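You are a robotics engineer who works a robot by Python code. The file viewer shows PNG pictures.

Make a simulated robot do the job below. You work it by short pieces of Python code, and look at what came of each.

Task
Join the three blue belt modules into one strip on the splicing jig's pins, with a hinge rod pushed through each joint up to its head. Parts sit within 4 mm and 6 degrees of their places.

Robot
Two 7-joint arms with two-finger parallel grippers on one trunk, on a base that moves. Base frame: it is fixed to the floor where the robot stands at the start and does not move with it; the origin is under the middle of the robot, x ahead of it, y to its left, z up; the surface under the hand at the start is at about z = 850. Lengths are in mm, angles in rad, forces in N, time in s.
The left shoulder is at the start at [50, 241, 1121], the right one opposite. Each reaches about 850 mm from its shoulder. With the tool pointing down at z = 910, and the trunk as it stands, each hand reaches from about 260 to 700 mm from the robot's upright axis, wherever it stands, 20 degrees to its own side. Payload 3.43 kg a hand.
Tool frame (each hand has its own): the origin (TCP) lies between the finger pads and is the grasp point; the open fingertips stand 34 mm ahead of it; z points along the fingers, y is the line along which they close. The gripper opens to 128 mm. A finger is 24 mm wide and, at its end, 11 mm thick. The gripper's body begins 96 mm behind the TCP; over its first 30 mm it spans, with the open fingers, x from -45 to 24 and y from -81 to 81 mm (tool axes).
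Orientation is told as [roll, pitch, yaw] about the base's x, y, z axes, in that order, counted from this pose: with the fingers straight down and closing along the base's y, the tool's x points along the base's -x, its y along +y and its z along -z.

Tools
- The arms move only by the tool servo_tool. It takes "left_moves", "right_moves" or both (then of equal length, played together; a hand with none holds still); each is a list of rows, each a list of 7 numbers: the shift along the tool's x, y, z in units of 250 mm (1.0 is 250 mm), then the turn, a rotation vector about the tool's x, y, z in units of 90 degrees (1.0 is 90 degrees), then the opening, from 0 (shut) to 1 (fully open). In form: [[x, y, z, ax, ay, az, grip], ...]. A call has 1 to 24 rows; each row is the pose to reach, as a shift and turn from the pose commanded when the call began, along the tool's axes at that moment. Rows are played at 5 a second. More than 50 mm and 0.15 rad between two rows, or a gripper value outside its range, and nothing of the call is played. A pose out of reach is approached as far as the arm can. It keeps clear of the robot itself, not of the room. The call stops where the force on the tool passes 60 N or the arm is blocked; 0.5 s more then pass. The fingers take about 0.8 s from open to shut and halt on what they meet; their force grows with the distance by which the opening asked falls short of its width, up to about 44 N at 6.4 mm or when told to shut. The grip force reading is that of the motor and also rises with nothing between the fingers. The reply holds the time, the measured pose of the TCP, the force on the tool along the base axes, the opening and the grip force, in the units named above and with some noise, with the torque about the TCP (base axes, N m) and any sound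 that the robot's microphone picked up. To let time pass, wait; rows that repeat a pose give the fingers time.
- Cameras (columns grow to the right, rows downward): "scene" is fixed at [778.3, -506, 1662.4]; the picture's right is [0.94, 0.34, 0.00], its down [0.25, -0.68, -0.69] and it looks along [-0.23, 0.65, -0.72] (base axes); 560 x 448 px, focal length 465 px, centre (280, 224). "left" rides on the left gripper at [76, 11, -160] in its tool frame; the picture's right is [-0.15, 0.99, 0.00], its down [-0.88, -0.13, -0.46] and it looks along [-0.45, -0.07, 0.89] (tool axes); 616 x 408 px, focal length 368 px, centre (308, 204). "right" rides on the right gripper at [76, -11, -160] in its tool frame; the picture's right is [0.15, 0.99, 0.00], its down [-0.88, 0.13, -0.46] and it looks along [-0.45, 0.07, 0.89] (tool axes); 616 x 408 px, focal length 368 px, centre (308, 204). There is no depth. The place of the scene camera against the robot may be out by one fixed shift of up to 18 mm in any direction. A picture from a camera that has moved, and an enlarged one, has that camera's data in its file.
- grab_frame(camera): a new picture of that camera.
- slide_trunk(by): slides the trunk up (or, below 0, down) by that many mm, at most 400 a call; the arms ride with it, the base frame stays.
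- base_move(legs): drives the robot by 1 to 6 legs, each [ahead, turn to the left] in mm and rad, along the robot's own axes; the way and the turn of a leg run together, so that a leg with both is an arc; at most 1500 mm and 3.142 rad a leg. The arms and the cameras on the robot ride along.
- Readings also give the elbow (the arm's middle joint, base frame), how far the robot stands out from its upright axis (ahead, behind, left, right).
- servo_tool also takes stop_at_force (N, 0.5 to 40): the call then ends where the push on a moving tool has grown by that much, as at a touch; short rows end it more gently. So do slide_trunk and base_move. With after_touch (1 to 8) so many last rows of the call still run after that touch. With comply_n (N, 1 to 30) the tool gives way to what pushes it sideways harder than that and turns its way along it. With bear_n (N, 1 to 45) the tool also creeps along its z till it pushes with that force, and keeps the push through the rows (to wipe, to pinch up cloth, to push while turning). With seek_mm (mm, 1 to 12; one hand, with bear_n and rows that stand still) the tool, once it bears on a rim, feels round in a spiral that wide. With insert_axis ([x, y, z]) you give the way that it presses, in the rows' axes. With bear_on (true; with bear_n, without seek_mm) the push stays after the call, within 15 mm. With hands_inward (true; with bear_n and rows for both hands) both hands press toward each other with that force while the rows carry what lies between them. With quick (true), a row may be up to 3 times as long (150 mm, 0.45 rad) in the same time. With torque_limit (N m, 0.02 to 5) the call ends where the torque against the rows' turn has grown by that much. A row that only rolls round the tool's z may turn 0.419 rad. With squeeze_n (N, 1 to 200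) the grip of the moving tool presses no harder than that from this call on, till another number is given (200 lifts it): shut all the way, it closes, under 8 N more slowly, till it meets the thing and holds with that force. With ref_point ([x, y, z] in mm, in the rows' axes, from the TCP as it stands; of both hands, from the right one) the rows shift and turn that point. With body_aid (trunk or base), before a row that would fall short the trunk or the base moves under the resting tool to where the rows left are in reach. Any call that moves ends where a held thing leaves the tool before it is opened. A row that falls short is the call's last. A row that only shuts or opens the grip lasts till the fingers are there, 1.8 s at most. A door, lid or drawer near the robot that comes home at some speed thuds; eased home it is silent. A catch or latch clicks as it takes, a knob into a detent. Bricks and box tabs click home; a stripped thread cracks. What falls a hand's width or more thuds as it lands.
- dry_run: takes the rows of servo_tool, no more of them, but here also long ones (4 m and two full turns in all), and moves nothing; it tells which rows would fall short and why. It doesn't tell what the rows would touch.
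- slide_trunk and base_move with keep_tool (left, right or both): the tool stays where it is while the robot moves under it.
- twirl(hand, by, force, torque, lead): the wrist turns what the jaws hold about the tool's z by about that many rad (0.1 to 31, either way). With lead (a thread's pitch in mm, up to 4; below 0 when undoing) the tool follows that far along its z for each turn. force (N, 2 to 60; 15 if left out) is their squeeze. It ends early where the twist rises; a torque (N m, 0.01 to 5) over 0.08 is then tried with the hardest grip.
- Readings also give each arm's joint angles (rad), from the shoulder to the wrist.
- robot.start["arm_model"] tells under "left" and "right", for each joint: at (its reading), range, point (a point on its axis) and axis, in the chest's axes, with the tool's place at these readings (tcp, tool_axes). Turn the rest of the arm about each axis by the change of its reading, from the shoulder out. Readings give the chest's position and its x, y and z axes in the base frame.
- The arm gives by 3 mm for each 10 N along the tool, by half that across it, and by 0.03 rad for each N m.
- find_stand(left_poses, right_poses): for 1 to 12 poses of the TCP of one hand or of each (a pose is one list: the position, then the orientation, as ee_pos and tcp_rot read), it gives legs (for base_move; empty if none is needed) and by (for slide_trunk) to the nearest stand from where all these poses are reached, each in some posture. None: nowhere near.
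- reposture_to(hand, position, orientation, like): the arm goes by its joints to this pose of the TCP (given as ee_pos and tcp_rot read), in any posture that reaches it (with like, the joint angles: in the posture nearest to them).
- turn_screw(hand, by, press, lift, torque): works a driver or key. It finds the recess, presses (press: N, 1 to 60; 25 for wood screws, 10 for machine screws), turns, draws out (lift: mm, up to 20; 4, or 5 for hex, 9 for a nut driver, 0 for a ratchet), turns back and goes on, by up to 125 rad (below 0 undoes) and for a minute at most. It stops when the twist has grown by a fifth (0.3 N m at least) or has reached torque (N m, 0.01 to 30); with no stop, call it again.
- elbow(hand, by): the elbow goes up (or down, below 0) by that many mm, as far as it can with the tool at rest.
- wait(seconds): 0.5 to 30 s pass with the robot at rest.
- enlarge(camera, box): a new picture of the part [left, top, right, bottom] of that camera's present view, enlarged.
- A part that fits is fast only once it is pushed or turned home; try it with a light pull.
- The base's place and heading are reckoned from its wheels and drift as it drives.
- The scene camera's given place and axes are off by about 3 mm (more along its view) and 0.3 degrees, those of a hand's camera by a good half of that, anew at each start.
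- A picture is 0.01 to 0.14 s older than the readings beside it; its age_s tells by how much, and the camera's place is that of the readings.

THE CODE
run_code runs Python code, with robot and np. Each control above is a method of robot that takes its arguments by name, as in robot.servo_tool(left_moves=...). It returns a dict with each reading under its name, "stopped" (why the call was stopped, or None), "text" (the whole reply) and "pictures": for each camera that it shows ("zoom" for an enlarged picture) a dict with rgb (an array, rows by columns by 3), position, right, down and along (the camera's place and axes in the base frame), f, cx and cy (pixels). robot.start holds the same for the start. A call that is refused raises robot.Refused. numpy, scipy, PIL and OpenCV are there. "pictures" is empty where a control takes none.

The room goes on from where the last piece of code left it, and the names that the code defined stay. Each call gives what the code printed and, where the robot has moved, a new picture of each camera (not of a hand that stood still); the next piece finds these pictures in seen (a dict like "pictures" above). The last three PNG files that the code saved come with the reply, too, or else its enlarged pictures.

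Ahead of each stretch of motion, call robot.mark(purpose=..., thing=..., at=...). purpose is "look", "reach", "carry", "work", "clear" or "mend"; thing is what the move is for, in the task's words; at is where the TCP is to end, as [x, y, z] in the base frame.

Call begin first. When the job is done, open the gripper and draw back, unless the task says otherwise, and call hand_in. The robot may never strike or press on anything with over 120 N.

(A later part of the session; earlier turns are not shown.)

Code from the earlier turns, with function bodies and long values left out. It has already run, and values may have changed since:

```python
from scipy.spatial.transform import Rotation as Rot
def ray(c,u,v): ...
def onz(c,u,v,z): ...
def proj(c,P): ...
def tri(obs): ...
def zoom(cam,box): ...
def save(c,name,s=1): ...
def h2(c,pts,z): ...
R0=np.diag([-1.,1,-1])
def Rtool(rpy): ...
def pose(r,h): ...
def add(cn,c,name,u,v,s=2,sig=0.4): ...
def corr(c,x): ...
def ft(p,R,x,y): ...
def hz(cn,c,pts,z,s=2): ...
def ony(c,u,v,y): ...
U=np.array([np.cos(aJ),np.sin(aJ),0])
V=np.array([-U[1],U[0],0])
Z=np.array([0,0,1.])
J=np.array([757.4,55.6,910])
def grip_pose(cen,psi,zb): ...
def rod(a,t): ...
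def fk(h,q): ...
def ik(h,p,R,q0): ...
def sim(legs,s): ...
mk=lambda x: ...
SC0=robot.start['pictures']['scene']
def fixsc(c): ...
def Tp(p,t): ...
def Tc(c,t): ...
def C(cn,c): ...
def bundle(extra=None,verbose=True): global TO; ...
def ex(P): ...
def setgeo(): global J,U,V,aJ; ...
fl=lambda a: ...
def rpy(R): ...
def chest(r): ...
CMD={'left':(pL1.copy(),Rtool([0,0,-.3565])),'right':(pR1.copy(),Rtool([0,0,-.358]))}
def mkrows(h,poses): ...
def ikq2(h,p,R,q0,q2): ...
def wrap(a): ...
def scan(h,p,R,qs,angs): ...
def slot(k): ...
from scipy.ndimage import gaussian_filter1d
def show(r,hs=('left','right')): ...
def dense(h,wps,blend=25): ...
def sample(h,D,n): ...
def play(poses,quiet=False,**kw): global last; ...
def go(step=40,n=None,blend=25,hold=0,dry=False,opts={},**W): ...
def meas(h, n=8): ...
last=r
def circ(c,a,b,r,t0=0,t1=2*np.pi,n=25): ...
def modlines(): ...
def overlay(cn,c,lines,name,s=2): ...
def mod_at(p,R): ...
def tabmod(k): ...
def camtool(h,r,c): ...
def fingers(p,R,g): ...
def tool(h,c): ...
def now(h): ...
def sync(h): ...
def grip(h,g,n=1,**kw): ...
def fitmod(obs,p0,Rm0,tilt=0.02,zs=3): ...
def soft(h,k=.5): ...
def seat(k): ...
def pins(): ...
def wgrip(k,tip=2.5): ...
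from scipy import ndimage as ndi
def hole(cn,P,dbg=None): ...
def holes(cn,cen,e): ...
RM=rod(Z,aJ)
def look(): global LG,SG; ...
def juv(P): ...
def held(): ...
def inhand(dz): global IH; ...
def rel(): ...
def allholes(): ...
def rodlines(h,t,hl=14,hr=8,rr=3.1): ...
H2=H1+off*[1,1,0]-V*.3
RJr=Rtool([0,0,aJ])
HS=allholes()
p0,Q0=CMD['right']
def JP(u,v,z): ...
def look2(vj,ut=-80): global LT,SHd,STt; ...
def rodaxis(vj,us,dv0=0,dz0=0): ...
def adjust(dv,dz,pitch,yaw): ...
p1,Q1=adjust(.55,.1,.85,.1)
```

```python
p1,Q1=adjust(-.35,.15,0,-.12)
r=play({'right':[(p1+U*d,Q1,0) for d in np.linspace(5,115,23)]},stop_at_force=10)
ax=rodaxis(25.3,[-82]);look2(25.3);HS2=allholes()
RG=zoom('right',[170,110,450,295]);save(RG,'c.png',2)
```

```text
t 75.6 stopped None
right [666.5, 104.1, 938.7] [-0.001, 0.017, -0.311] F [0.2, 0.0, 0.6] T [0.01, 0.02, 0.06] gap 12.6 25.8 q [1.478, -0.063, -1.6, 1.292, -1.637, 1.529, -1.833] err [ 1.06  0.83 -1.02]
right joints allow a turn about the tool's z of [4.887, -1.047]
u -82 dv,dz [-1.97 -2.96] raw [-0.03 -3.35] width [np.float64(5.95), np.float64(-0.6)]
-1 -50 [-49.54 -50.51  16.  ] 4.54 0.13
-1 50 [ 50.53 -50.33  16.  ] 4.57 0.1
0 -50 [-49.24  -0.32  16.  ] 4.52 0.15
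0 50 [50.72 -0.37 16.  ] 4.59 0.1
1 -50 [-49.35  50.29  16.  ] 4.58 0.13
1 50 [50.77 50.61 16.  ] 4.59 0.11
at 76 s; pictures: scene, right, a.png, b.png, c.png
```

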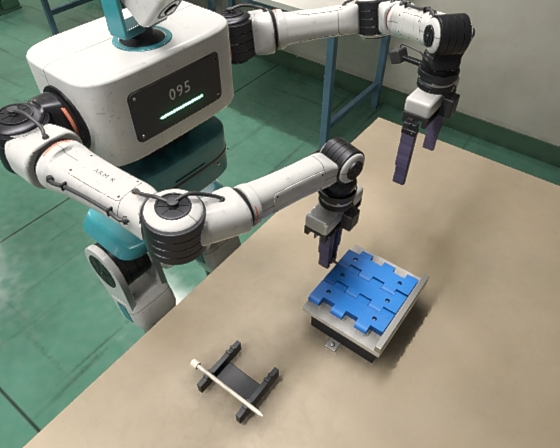

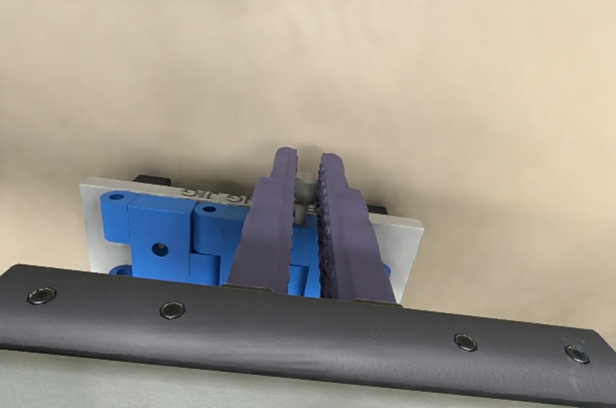

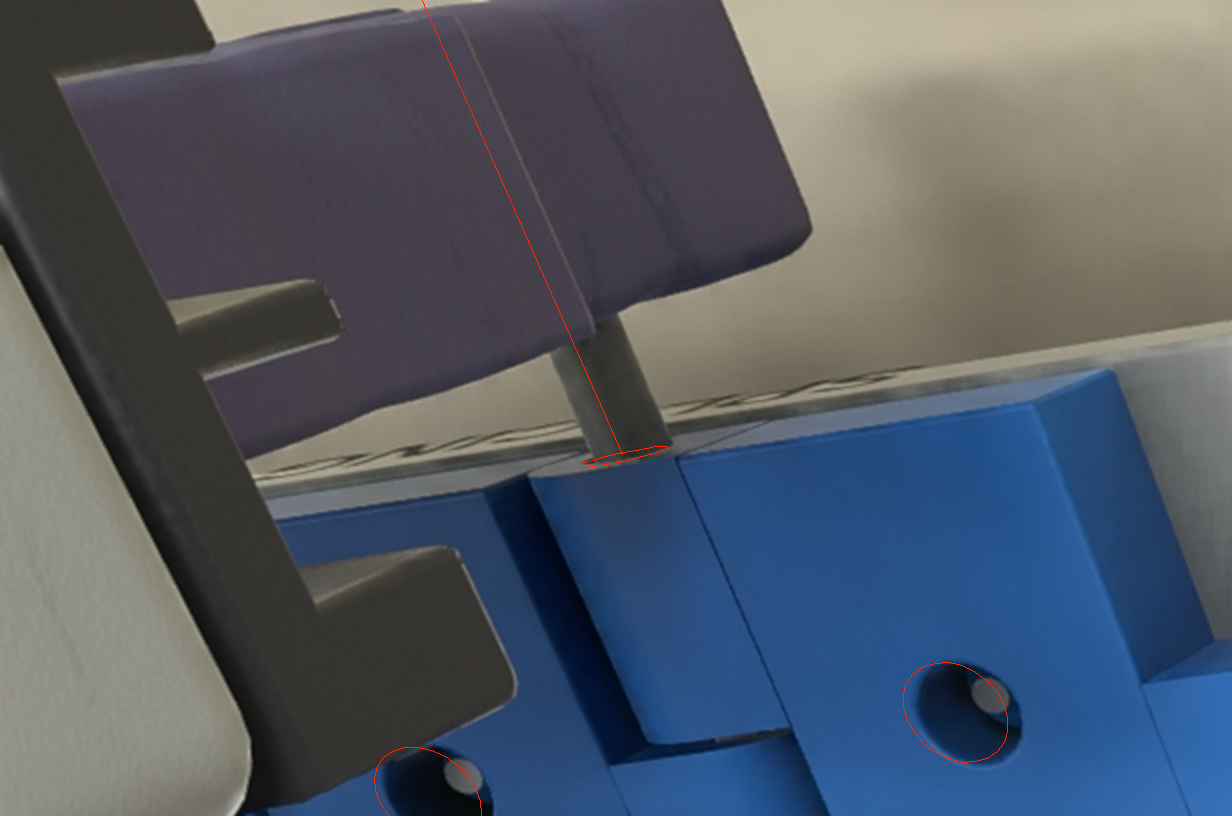

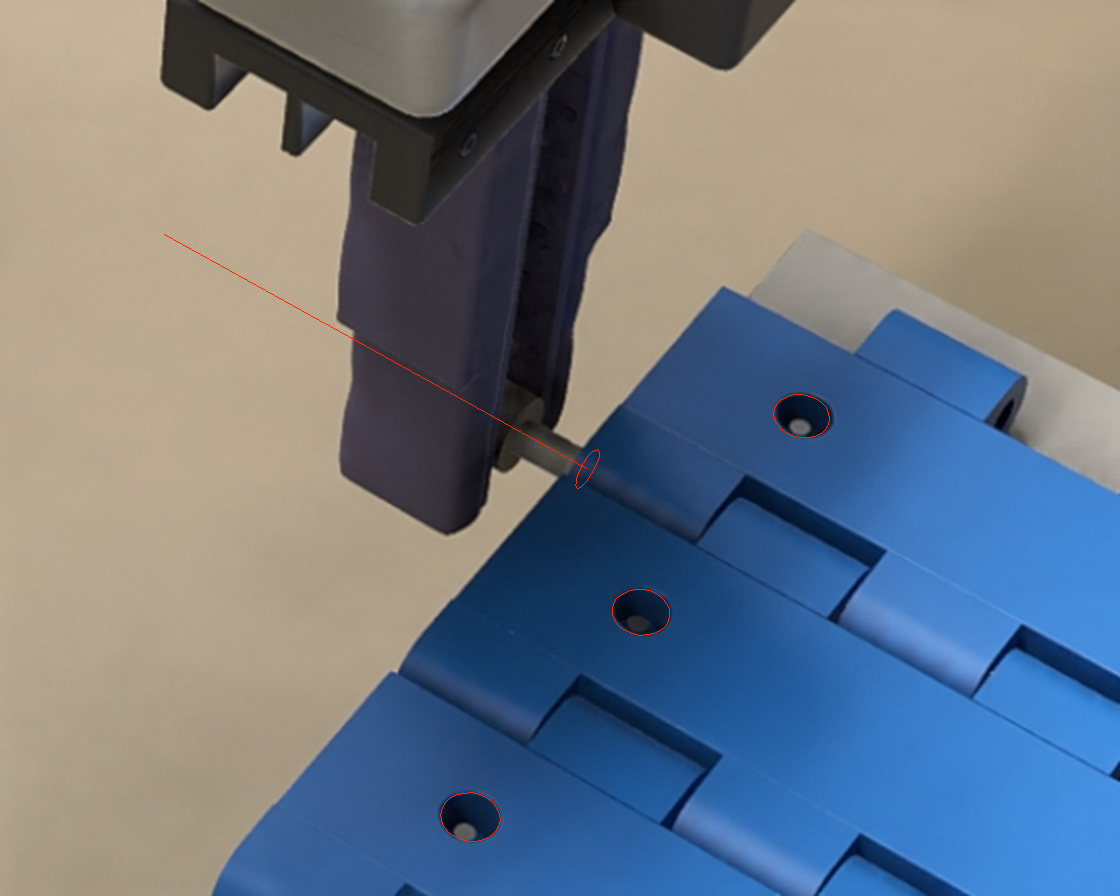

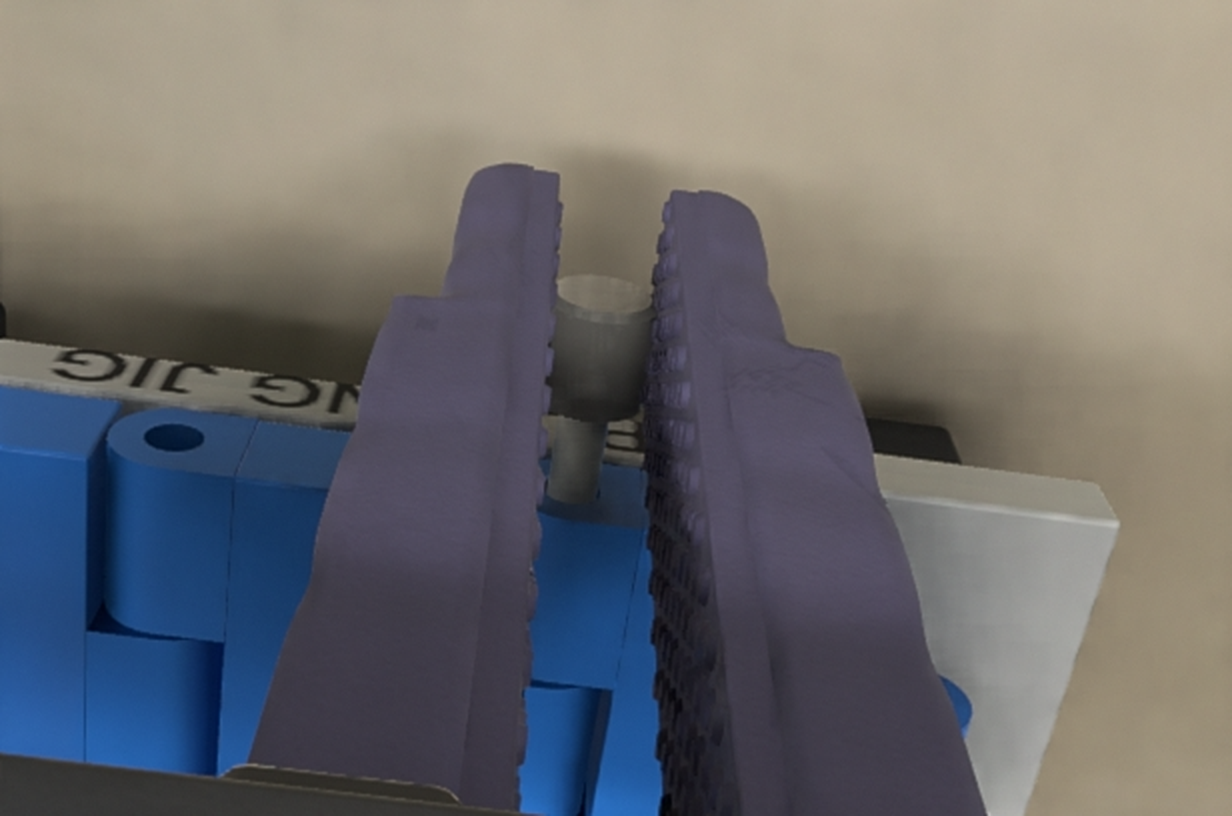

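```python
p1,Q1=CMD['right']
r=play({'right':[(p1+U*d,Q1,0) for d in (3,6,8,10,11,12,13,14,15,16)]},stop_at_force=12)
print(juv(r['right_ee_pos']),juv(p1),RM.T@r['right_wrist_force'],r['text'][-300:])
look2(25.3);save(LT,'a.png',2);save(STt,'b.png',2)
RG=zoom('right',[240,150,380,243]);save(RG,'c.png',2)
```

```text
t 77.8 stopped None
right [677.6, 99.1, 939.1] [-0.002, 0.023, -0.31] F [-4.9, 0.2, 0.4] T [0.02, 0.14, -0.05] gap 12.6 26.2 q [1.48, -0.08, -1.599, 1.223, -1.628, 1.531, -1.885] err [-3.09  0.68 -0.62]
right joints allow a turn about the tool's z of [4.887, -1.047]
[-87.81  24.21  30.62] [-100.66   24.5    31.25] [-4.73 -1.3   0.4 ] a turn about the tool's z of: [4.887, -1.047]
trunk travel left (down, up): [-392.0, 9.0]
robot x, y, heading: [229.5, 176.5, -0.363]
stands out: [534.0, 280.0, 539.0, 296.0]
chest position: [227.2, 175.4, 1219.3]
chest axes: [[0.9368, -0.3498, 0.0005], [0.3498, 0.9368, 0.0002], [-0.0006, 0.0, 1.0]]
at 78 s; pictures: scene, right, a.png, b.png, c.png
```

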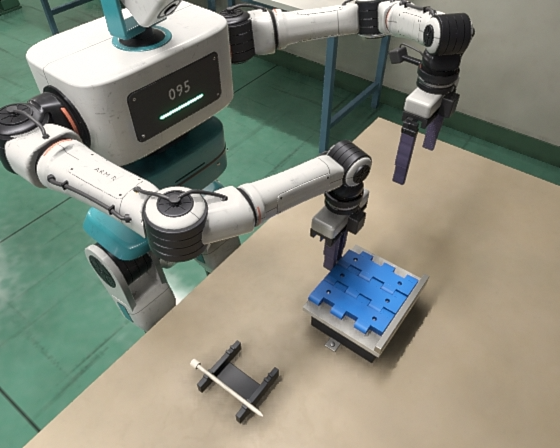

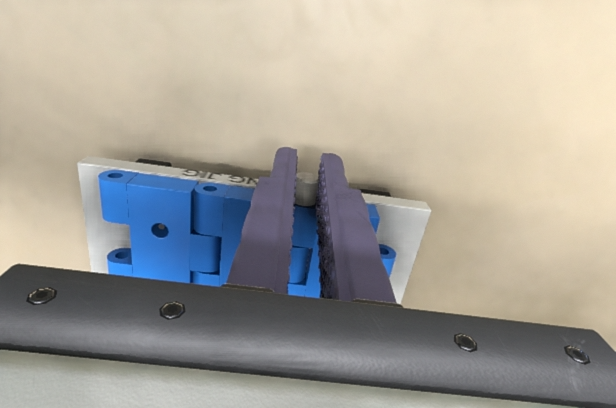

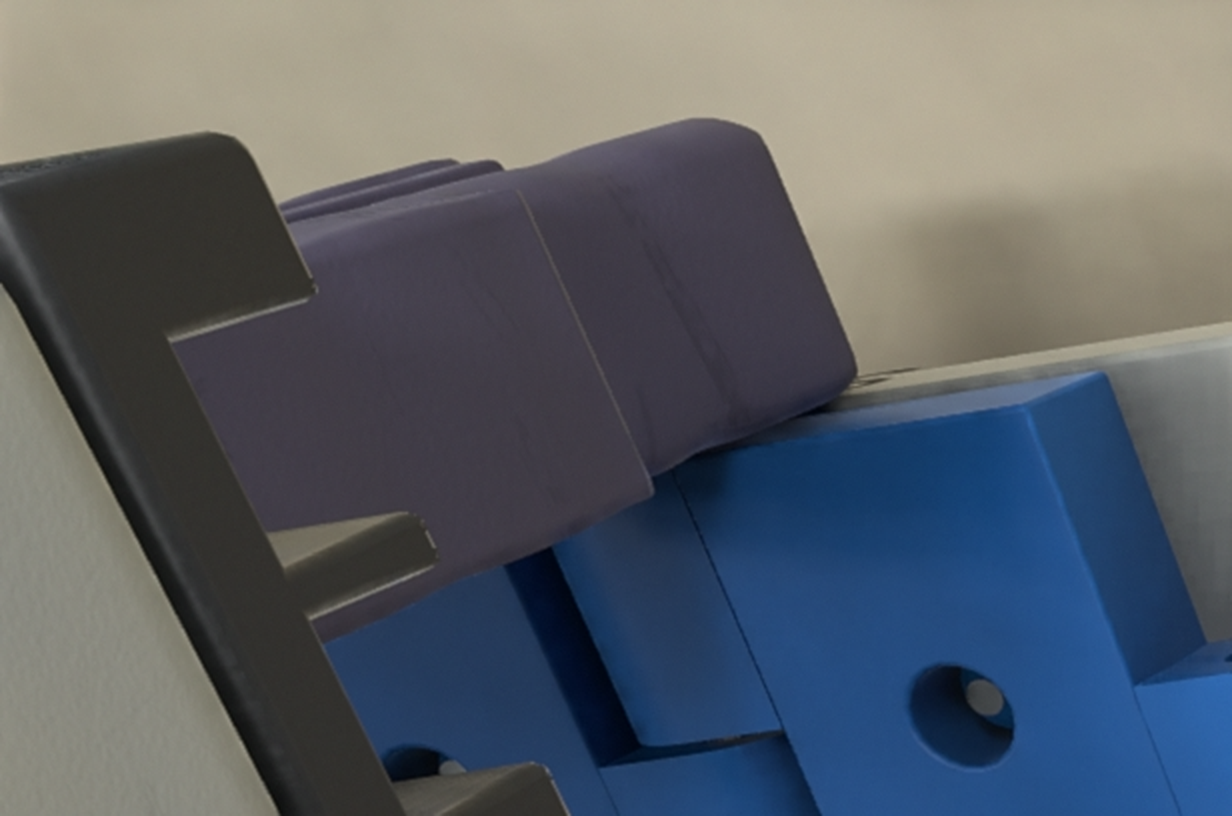

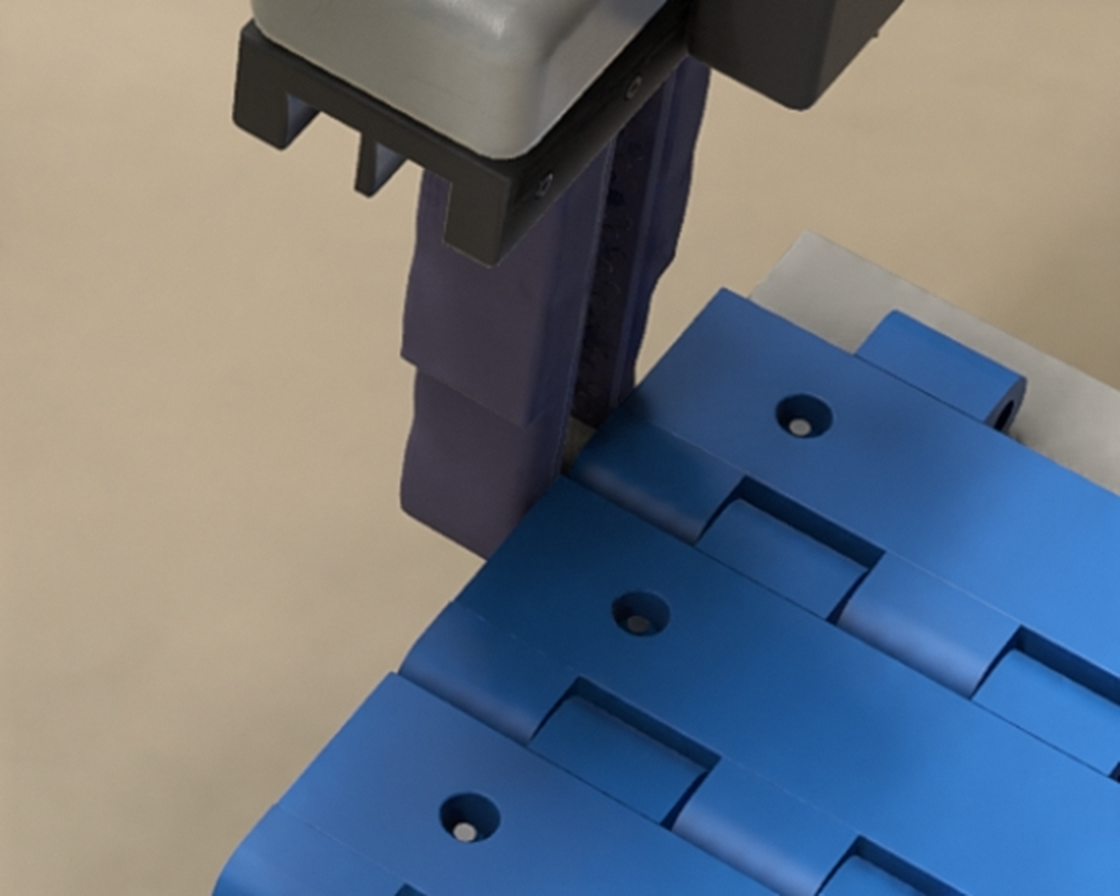

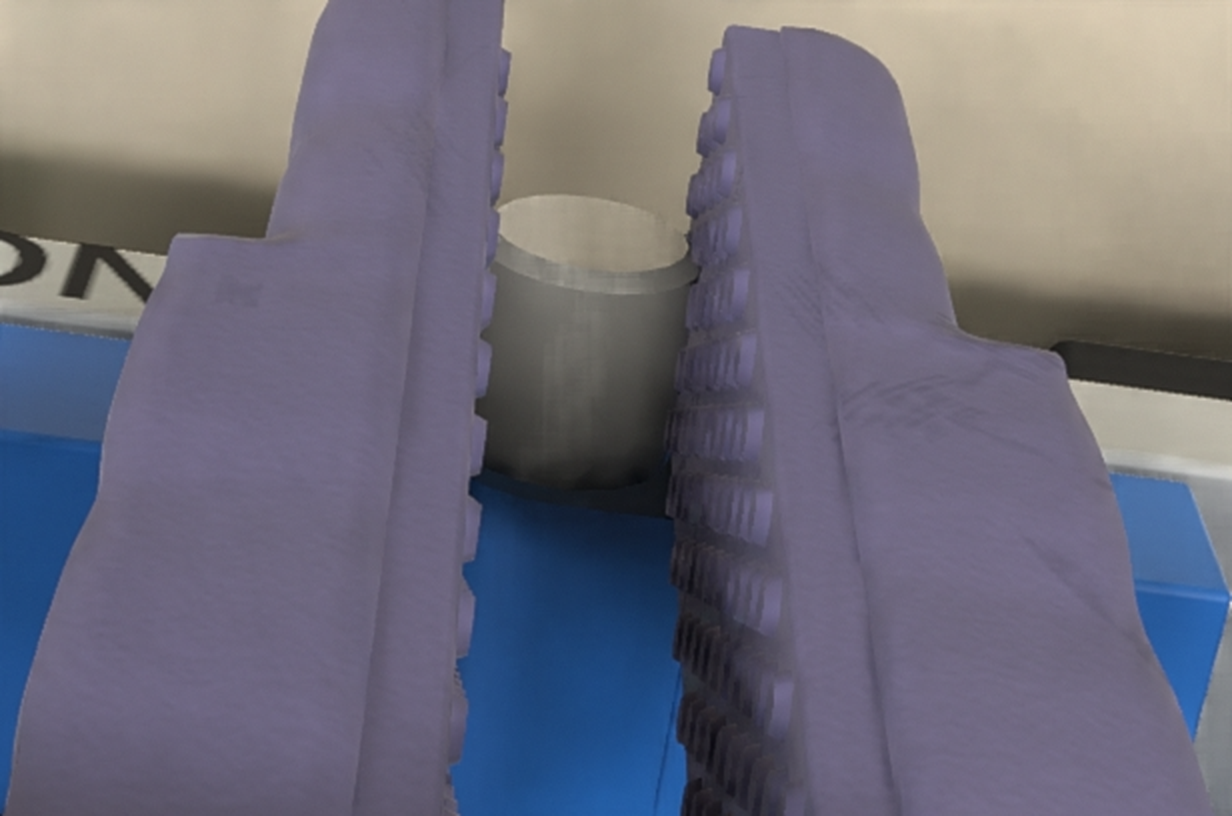

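```python
p1,Q1=CMD['right']
r=play({'right':[(p1+U*d,Q1,0) for d in (1.5,3,4)]},stop_at_force=10)
print(juv(r['right_ee_pos']),juv(CMD['right'][0]),RM.T@r['right_wrist_force'],RM.T@r['right_torque'],r['text'][-200:])
RGb=zoom('right',[240,150,380,243]);save(RGb,'c.png',2)
```

```text
t 78.9 stopped None
right [677.9, 99.1, 939.2] [-0.005, 0.03, -0.307] F [-14.7, 0.0, 1.6] T [0.03, 0.22, -0.09] gap 12.6 26.1 q [1.478, -0.087, -1.597, 1.206, -1.621, 1.534, -1.897] err [-6.6   1.89 -0.52]
right joints allow a turn about the tool's z of [4.887, -1.047]
[-87.52  24.3   30.72] [-80.66  24.5   31.25] [-14.01  -4.46   1.6 ] [-0.04  0.22 -0.09] eading: [229.5, 176.5, -0.363]
stands out: [533.0, 280.0, 539.0, 296.0]
chest position: [227.5, 174.5, 1220.0]
chest axes: [[0.9368, -0.3498, 0.0015], [0.3498, 0.9368, 0.0005], [-0.0016, 0.0001, 1.0]]
at 79 s; pictures: scene, c.png
```

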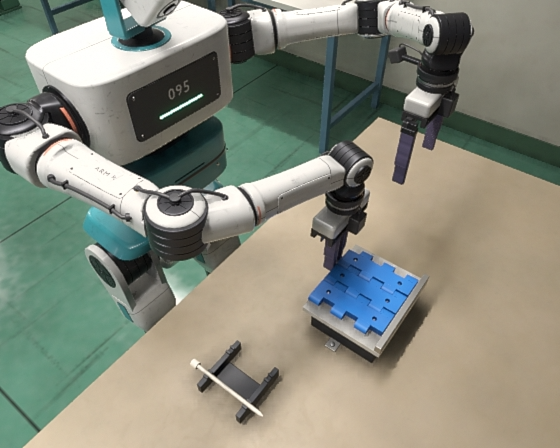

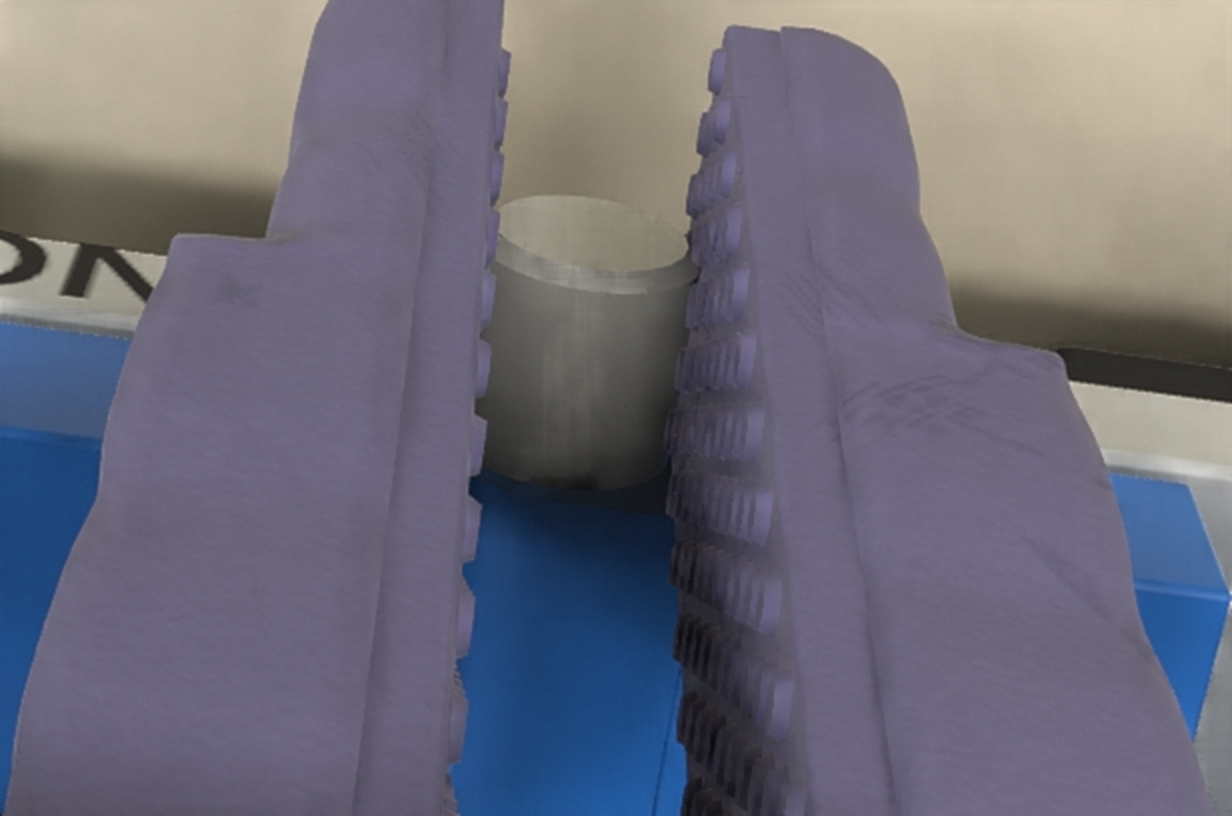

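```python
p1,Q1=CMD['right'];p2=p1-U*5.8
robot.mark(purpose='clear',thing='first hinge rod',at=fl(p2-U*30+Z*25))
r=play({'right':[(p1-U*3,Q1,0),(p2,Q1,0),(p2,Q1,30)]})
g=H2+Z*23-U*.5
robot.mark(purpose='reach',thing='second hinge rod',at=fl(g))
r=go(right=[(p2-U*35+Z*15,Q1,34),(JP(-170,-40,55),RJr,34),(g+Z*55,RJr,34),(g,RJr,34)],step=36,blend=22)
look2(25.3);save(LT,'a.png',2)
p,R=now('right');print(p-g,np.degrees(Rot.from_matrix(RM.T@R@R0).as_rotvec()))
RG=zoom('right',[170,110,450,295]);overlay('right',RG,rodlines(p+R@[0,0,23],p+R@[-163.5,0,23],hr=7),'b.png')
SH=zoom('scene',[150,320,240,392]);overlay('scene',SH,rodlines(H2,H2+U*163.5,hr=7)+fingers(g,RJr,35),'c.png')
```

```text
t 80.0 stopped None
right [679.0, 100.4, 938.8] [-0.005, 0.024, -0.307] F [-2.1, 1.0, 0.0] T [0.03, 0.09, 0.0] gap 30.5 0.0 q [1.48, -0.084, -1.599, 1.222, -1.628, 1.532, -1.883] err [ 0.03  1.43 -0.92]
right joints allow a turn about the tool's z of [4.887, -1.047]
t 83.4 stopped None
right [492.7, -183.9, 898.6] [0.001, 0.0, -0.31] F [-0.1, 0.0, 0.5] T [0.01, 0.02, -0.03] gap 33.5 0.0 q [1.372, 1.038, -1.637, 2.117, -1.782, 1.422, -2.094] err [ 0.49 -1.37 -1.1 ]
right joints allow a turn about the tool's z of [5.061, -0.873]
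[ 0.7  -1.98 -1.17] [ 0.01 -0.02 -0.06]
at 83 s; pictures: scene, right, a.png, b.png, c.png
```

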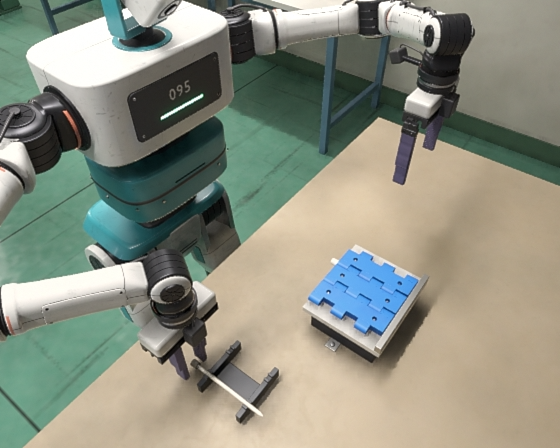

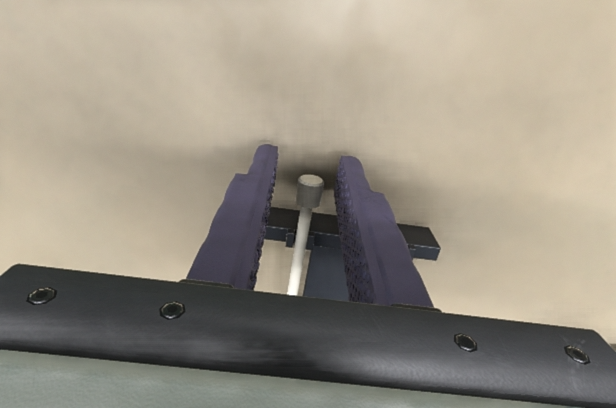

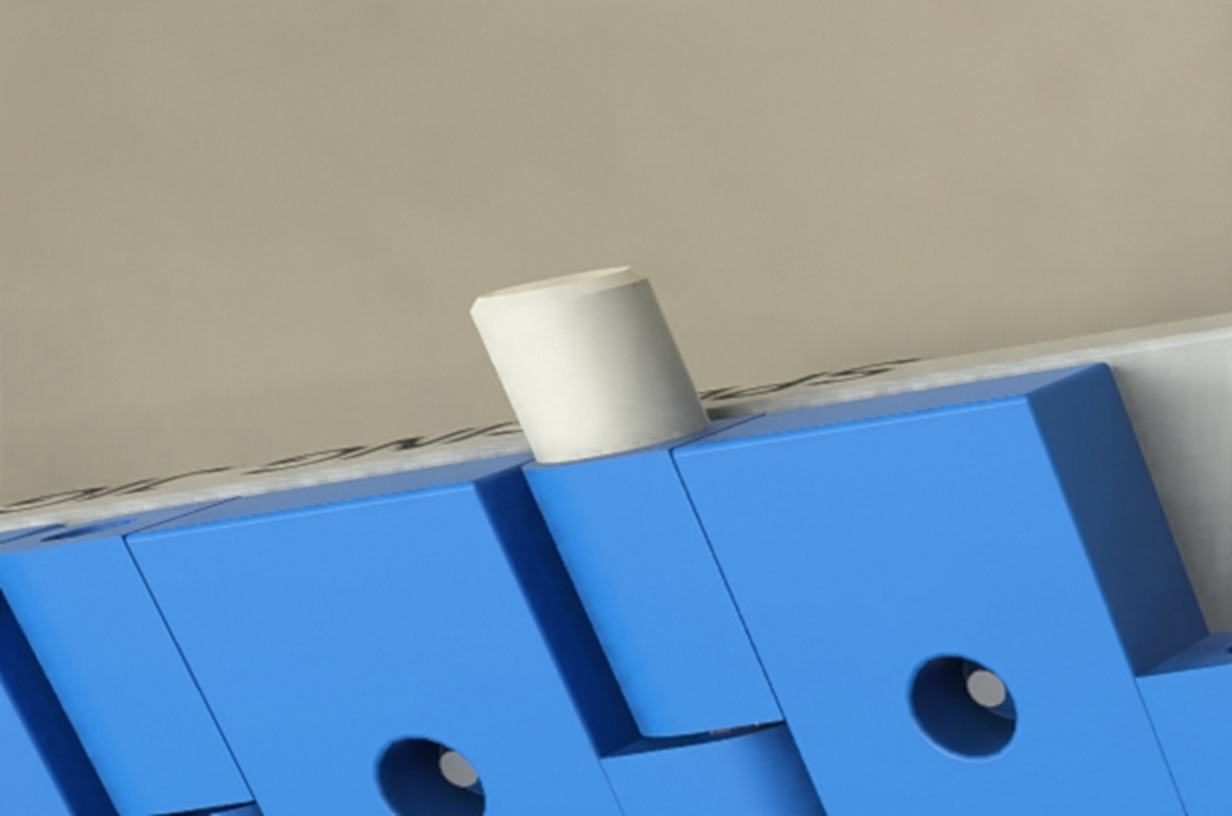

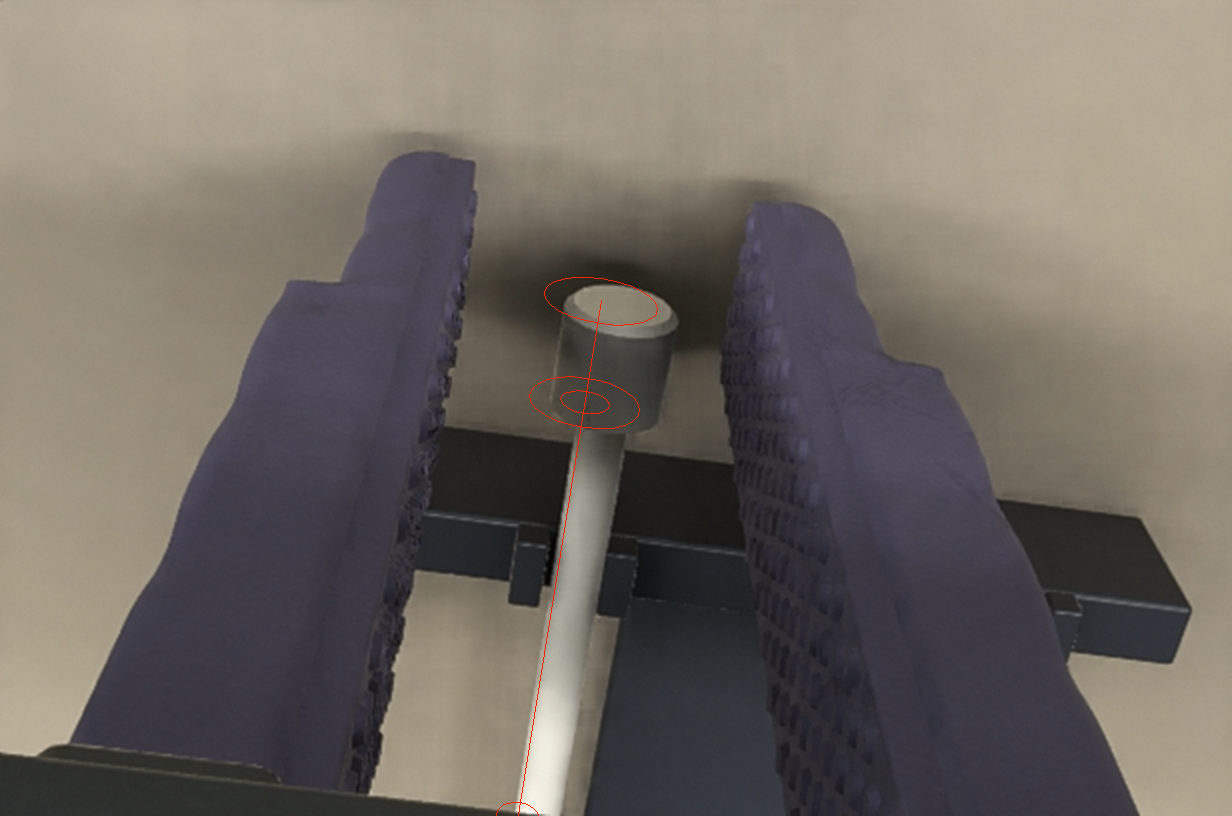

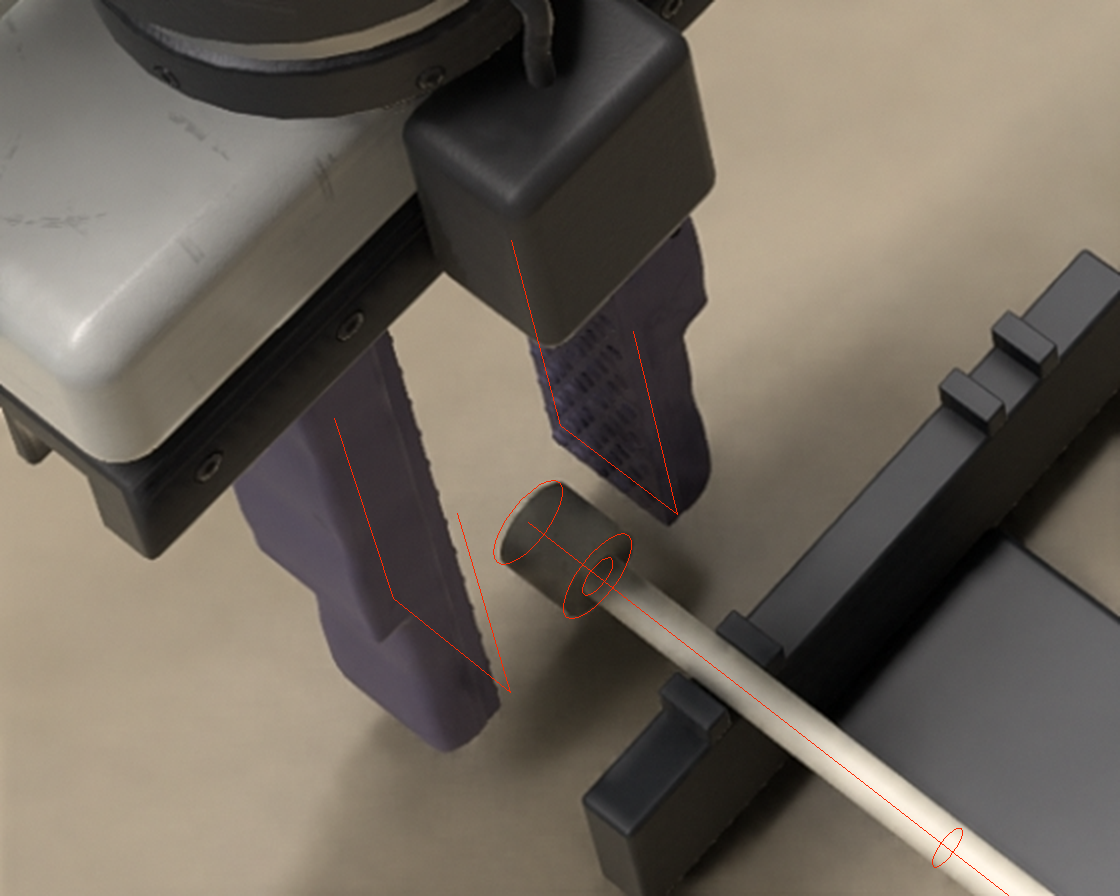

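```python
p0,Q0=CMD['right'];p1=p0+V*2.0
r=play({'right':[(p1,Q0,30),(p1,Q0,0),(p1,Q0,0)]},squeeze_n=30)
assert 12<r['right_finger_gap']<15
robot.mark(purpose='carry',thing='second hinge rod',at=fl(JP(-244,-25.9,31)))
r=go(right=[(p1+Z*32,Q0,0),(JP(-254,-170,31),Q0,0),(JP(-254,-45,31),Q0,0),(JP(-244,-25.9,31),Q0,0)],step=28,blend=24)
HS=allholes();look2(-25.5)
RG=zoom('right',[170,110,450,295]);save(RG,'c.png',2)
ax=rodaxis(-25.5,[-95,-103,-110,-118,-125,-160,-210])
```

```text
t 84.8 stopped None
right [492.4, -181.8, 900.5] [-0.001, 0.0, -0.31] F [-0.6, -0.7, 0.9] T [-0.02, 0.04, 0.0] gap 12.2 26.1 q [1.374, 1.033, -1.635, 2.117, -1.782, 1.426, -2.087] err [-0.42 -1.17  0.8 ]
left_mean force [0.31, 0.14, -0.05]
right_mean force [0.25, -0.73, 0.16]
right joints allow a turn about the tool's z of [5.061, -0.873]
t 88.2 stopped None
right [514.8, 100.8, 937.9] [-0.001, 0.0, -0.308] F [-0.5, 0.4, -0.6] T [-0.03, -0.01, 0.0] gap 12.2 26.4 q [1.419, 0.138, -1.593, 1.981, -1.726, 1.592, -1.347] err [ 1.23  2.09 -1.58]
right joints allow a turn about the tool's z of [4.363, -1.571]
-1 -50 [-49.53 -50.54  16.  ] 4.58 0.12
-1 50 [ 50.56 -50.42  16.  ] 4.6 0.11
0 -50 [-49.3   -0.71  16.  ] 4.58 0.12
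0 50 [50.78 -0.49 16.  ] 4.59 0.11
1 -50 [-49.3   50.14  16.  ] 4.53 0.11
1 50 [50.76 50.29 16.  ] 4.58 0.13
u -95 dv,dz [nan nan] raw [0.62] width [np.float64(6.15)]
u -103 dv,dz [nan nan] raw [0.67] width [np.float64(6.15)]
u -110 dv,dz [nan nan] raw [0.65] width [np.float64(6.1)]
u -118 dv,dz [nan nan] raw [0.62] width [np.float64(6.15)]
u -125 dv,dz [nan nan] raw [0.6] width [np.float64(6.2)]
u -160 dv,dz [nan nan] raw [0.72] width [np.float64(5.75)]
u -210 dv,dz [nan nan] raw [0.2] width [np.float64(5.4)]
at 88 s; pictures: scene, right, a.png, b.png, c.png
```

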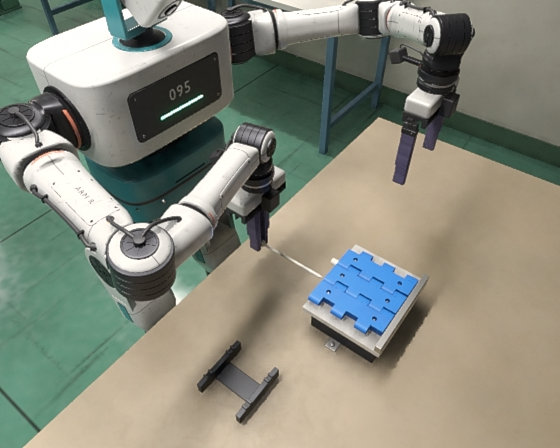

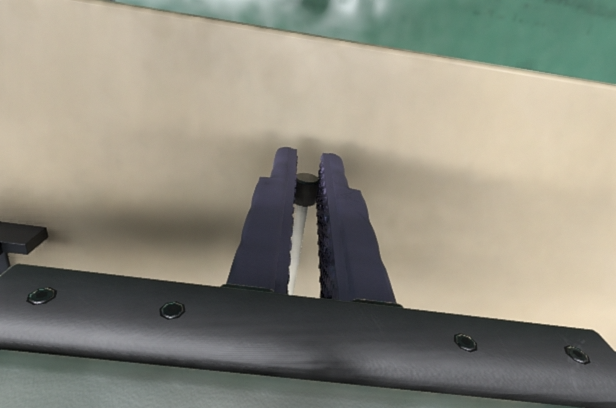

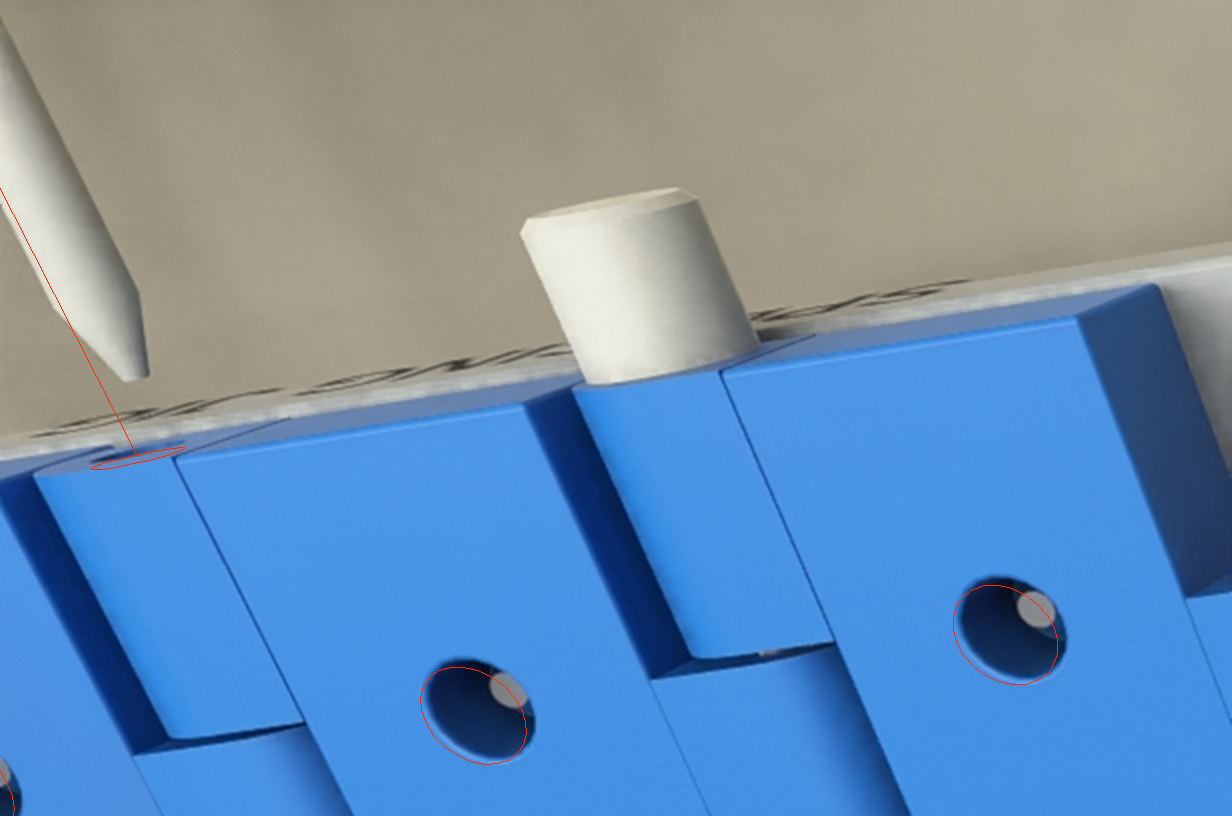

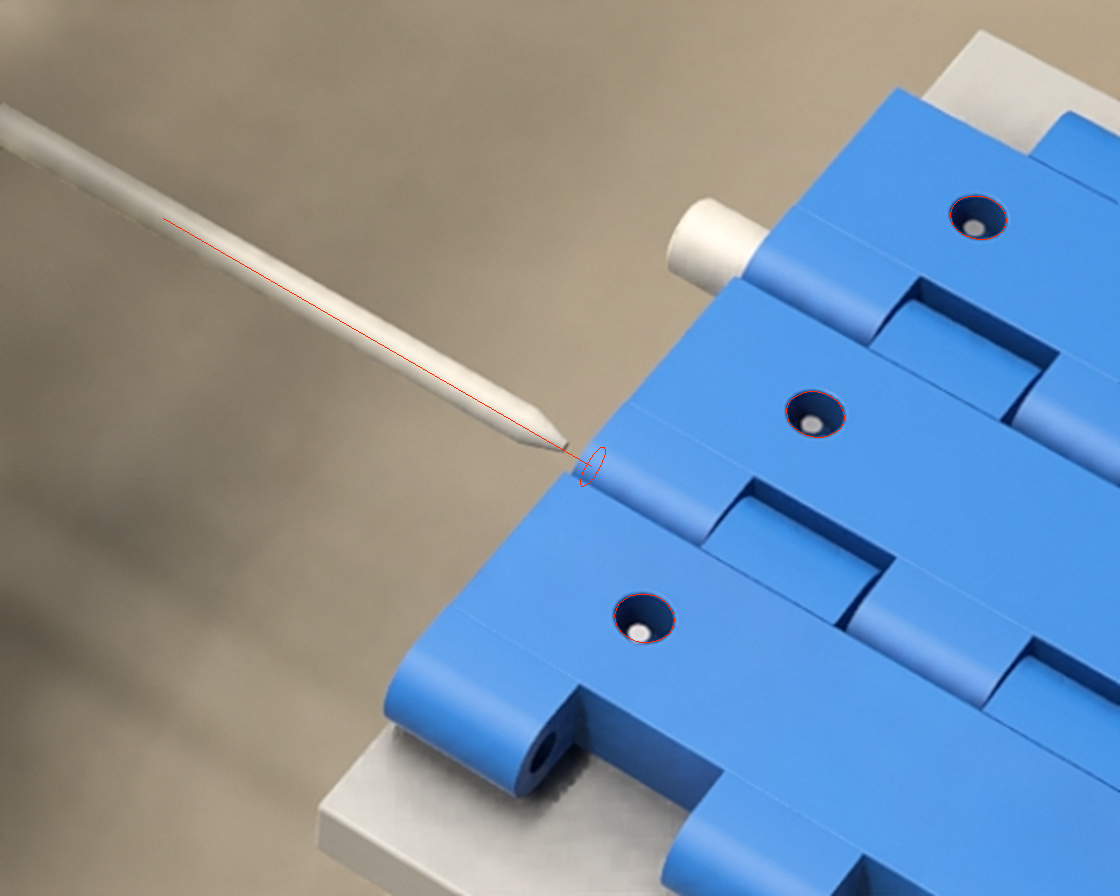

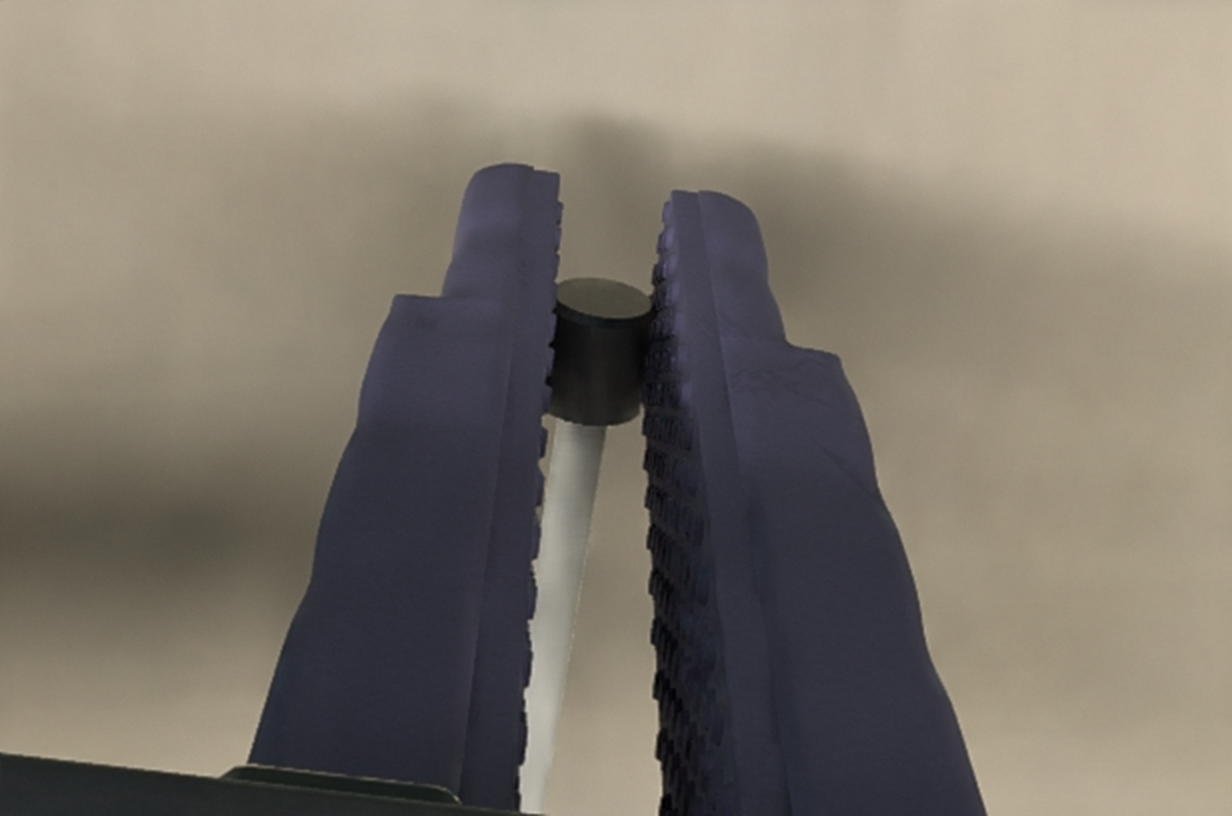

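```python
hs={k:hole('scene',JP(-50,50.5*k,16))[0] for k in (0,1)}
offL=np.mean([hs[k]-hole('left',hs[k])[0] for k in (0,1)],0)
cl=C('left',LT);cl['position']=cl['position']+offL
print(offL,juv(tri([(cl,137/2,379/2),(C('scene',STt),566/2,446/2)])[0]))
print([juv(onz(cl,u/2,v/2,J[2]+7)) for u,v in ((0,17),(140,293))])
p,R=now('right');print(juv(p+R[:,2]*23),juv(last['right_ee_pos'])-[0,0,23])
ax=rodaxis(-25.5,[-90],1.5,-1)
```

```text
[ 0.2  -1.12  0.  ] [-80.9  -23.87   6.95]
[array([-111.42,  -19.86,    7.  ]), array([-87.9 , -19.73,   7.  ])]
[-244.31  -24.06    7.13] [-243.46  -23.53    6.42]
u -90 dv,dz [ 1.48 -1.06] raw [ 0.02 -0.05] width [np.float64(6.25), np.float64(6.2)]
at 88 s; pictures: 521_zoom.png, 523_zoom.png, 525_zoom.png
```

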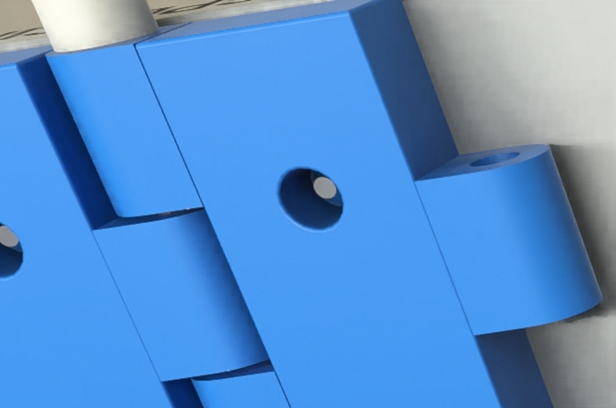

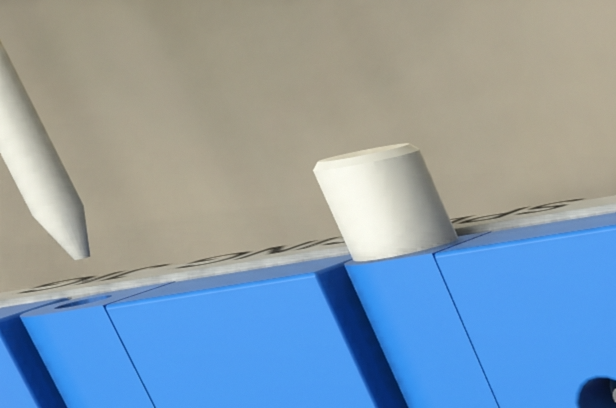

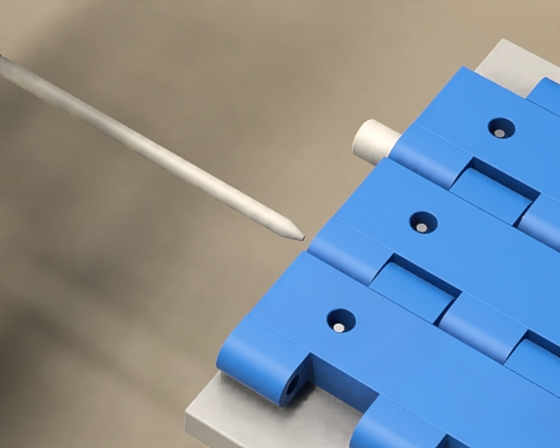

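```python
p1,Q1=adjust(-1.25,.65,0,-.1)
robot.mark(purpose='work',thing='second hinge rod',at=fl(JP(-88,-25.5,31)))
r=play({'right':[(p1+U*d,Q1,0) for d in (1.5,4,7,11,15,19,23,27)]},stop_at_force=6)
print(juv(r['right_ee_pos']),juv(now('right')[0]))
ax=rodaxis(-25.5,[-84,-90,-130,-170]);look2(-25.5)
```

```text
t 90.2 stopped None
right [538.0, 89.3, 939.2] [0.0, 0.001, -0.306] F [-0.5, 1.3, -0.3] T [-0.01, 0.03, 0.03] gap 12.2 26.9 q [1.426, 0.159, -1.587, 1.913, -1.717, 1.583, -1.438] err [-0.92 -0.03 -0.93]
right joints allow a turn about the tool's z of [4.538, -1.571]
[-217.86  -27.46   30.72] [-218.1   -26.38   30.8 ]
u -84 dv,dz [-1.39 -0.4 ] raw [-0.83 -1.38] width [np.float64(6.25), np.float64(6.25)]
u -90 dv,dz [-1.5  -0.46] raw [-0.88 -1.5 ] width [np.float64(6.15), np.float64(6.4)]
u -130 dv,dz [nan nan] raw [-1.45] width [np.float64(5.9)]
u -170 dv,dz [nan nan] raw [-2.05] width [np.float64(6.6)]
at 90 s; pictures: scene, right, a.png, b.png
```

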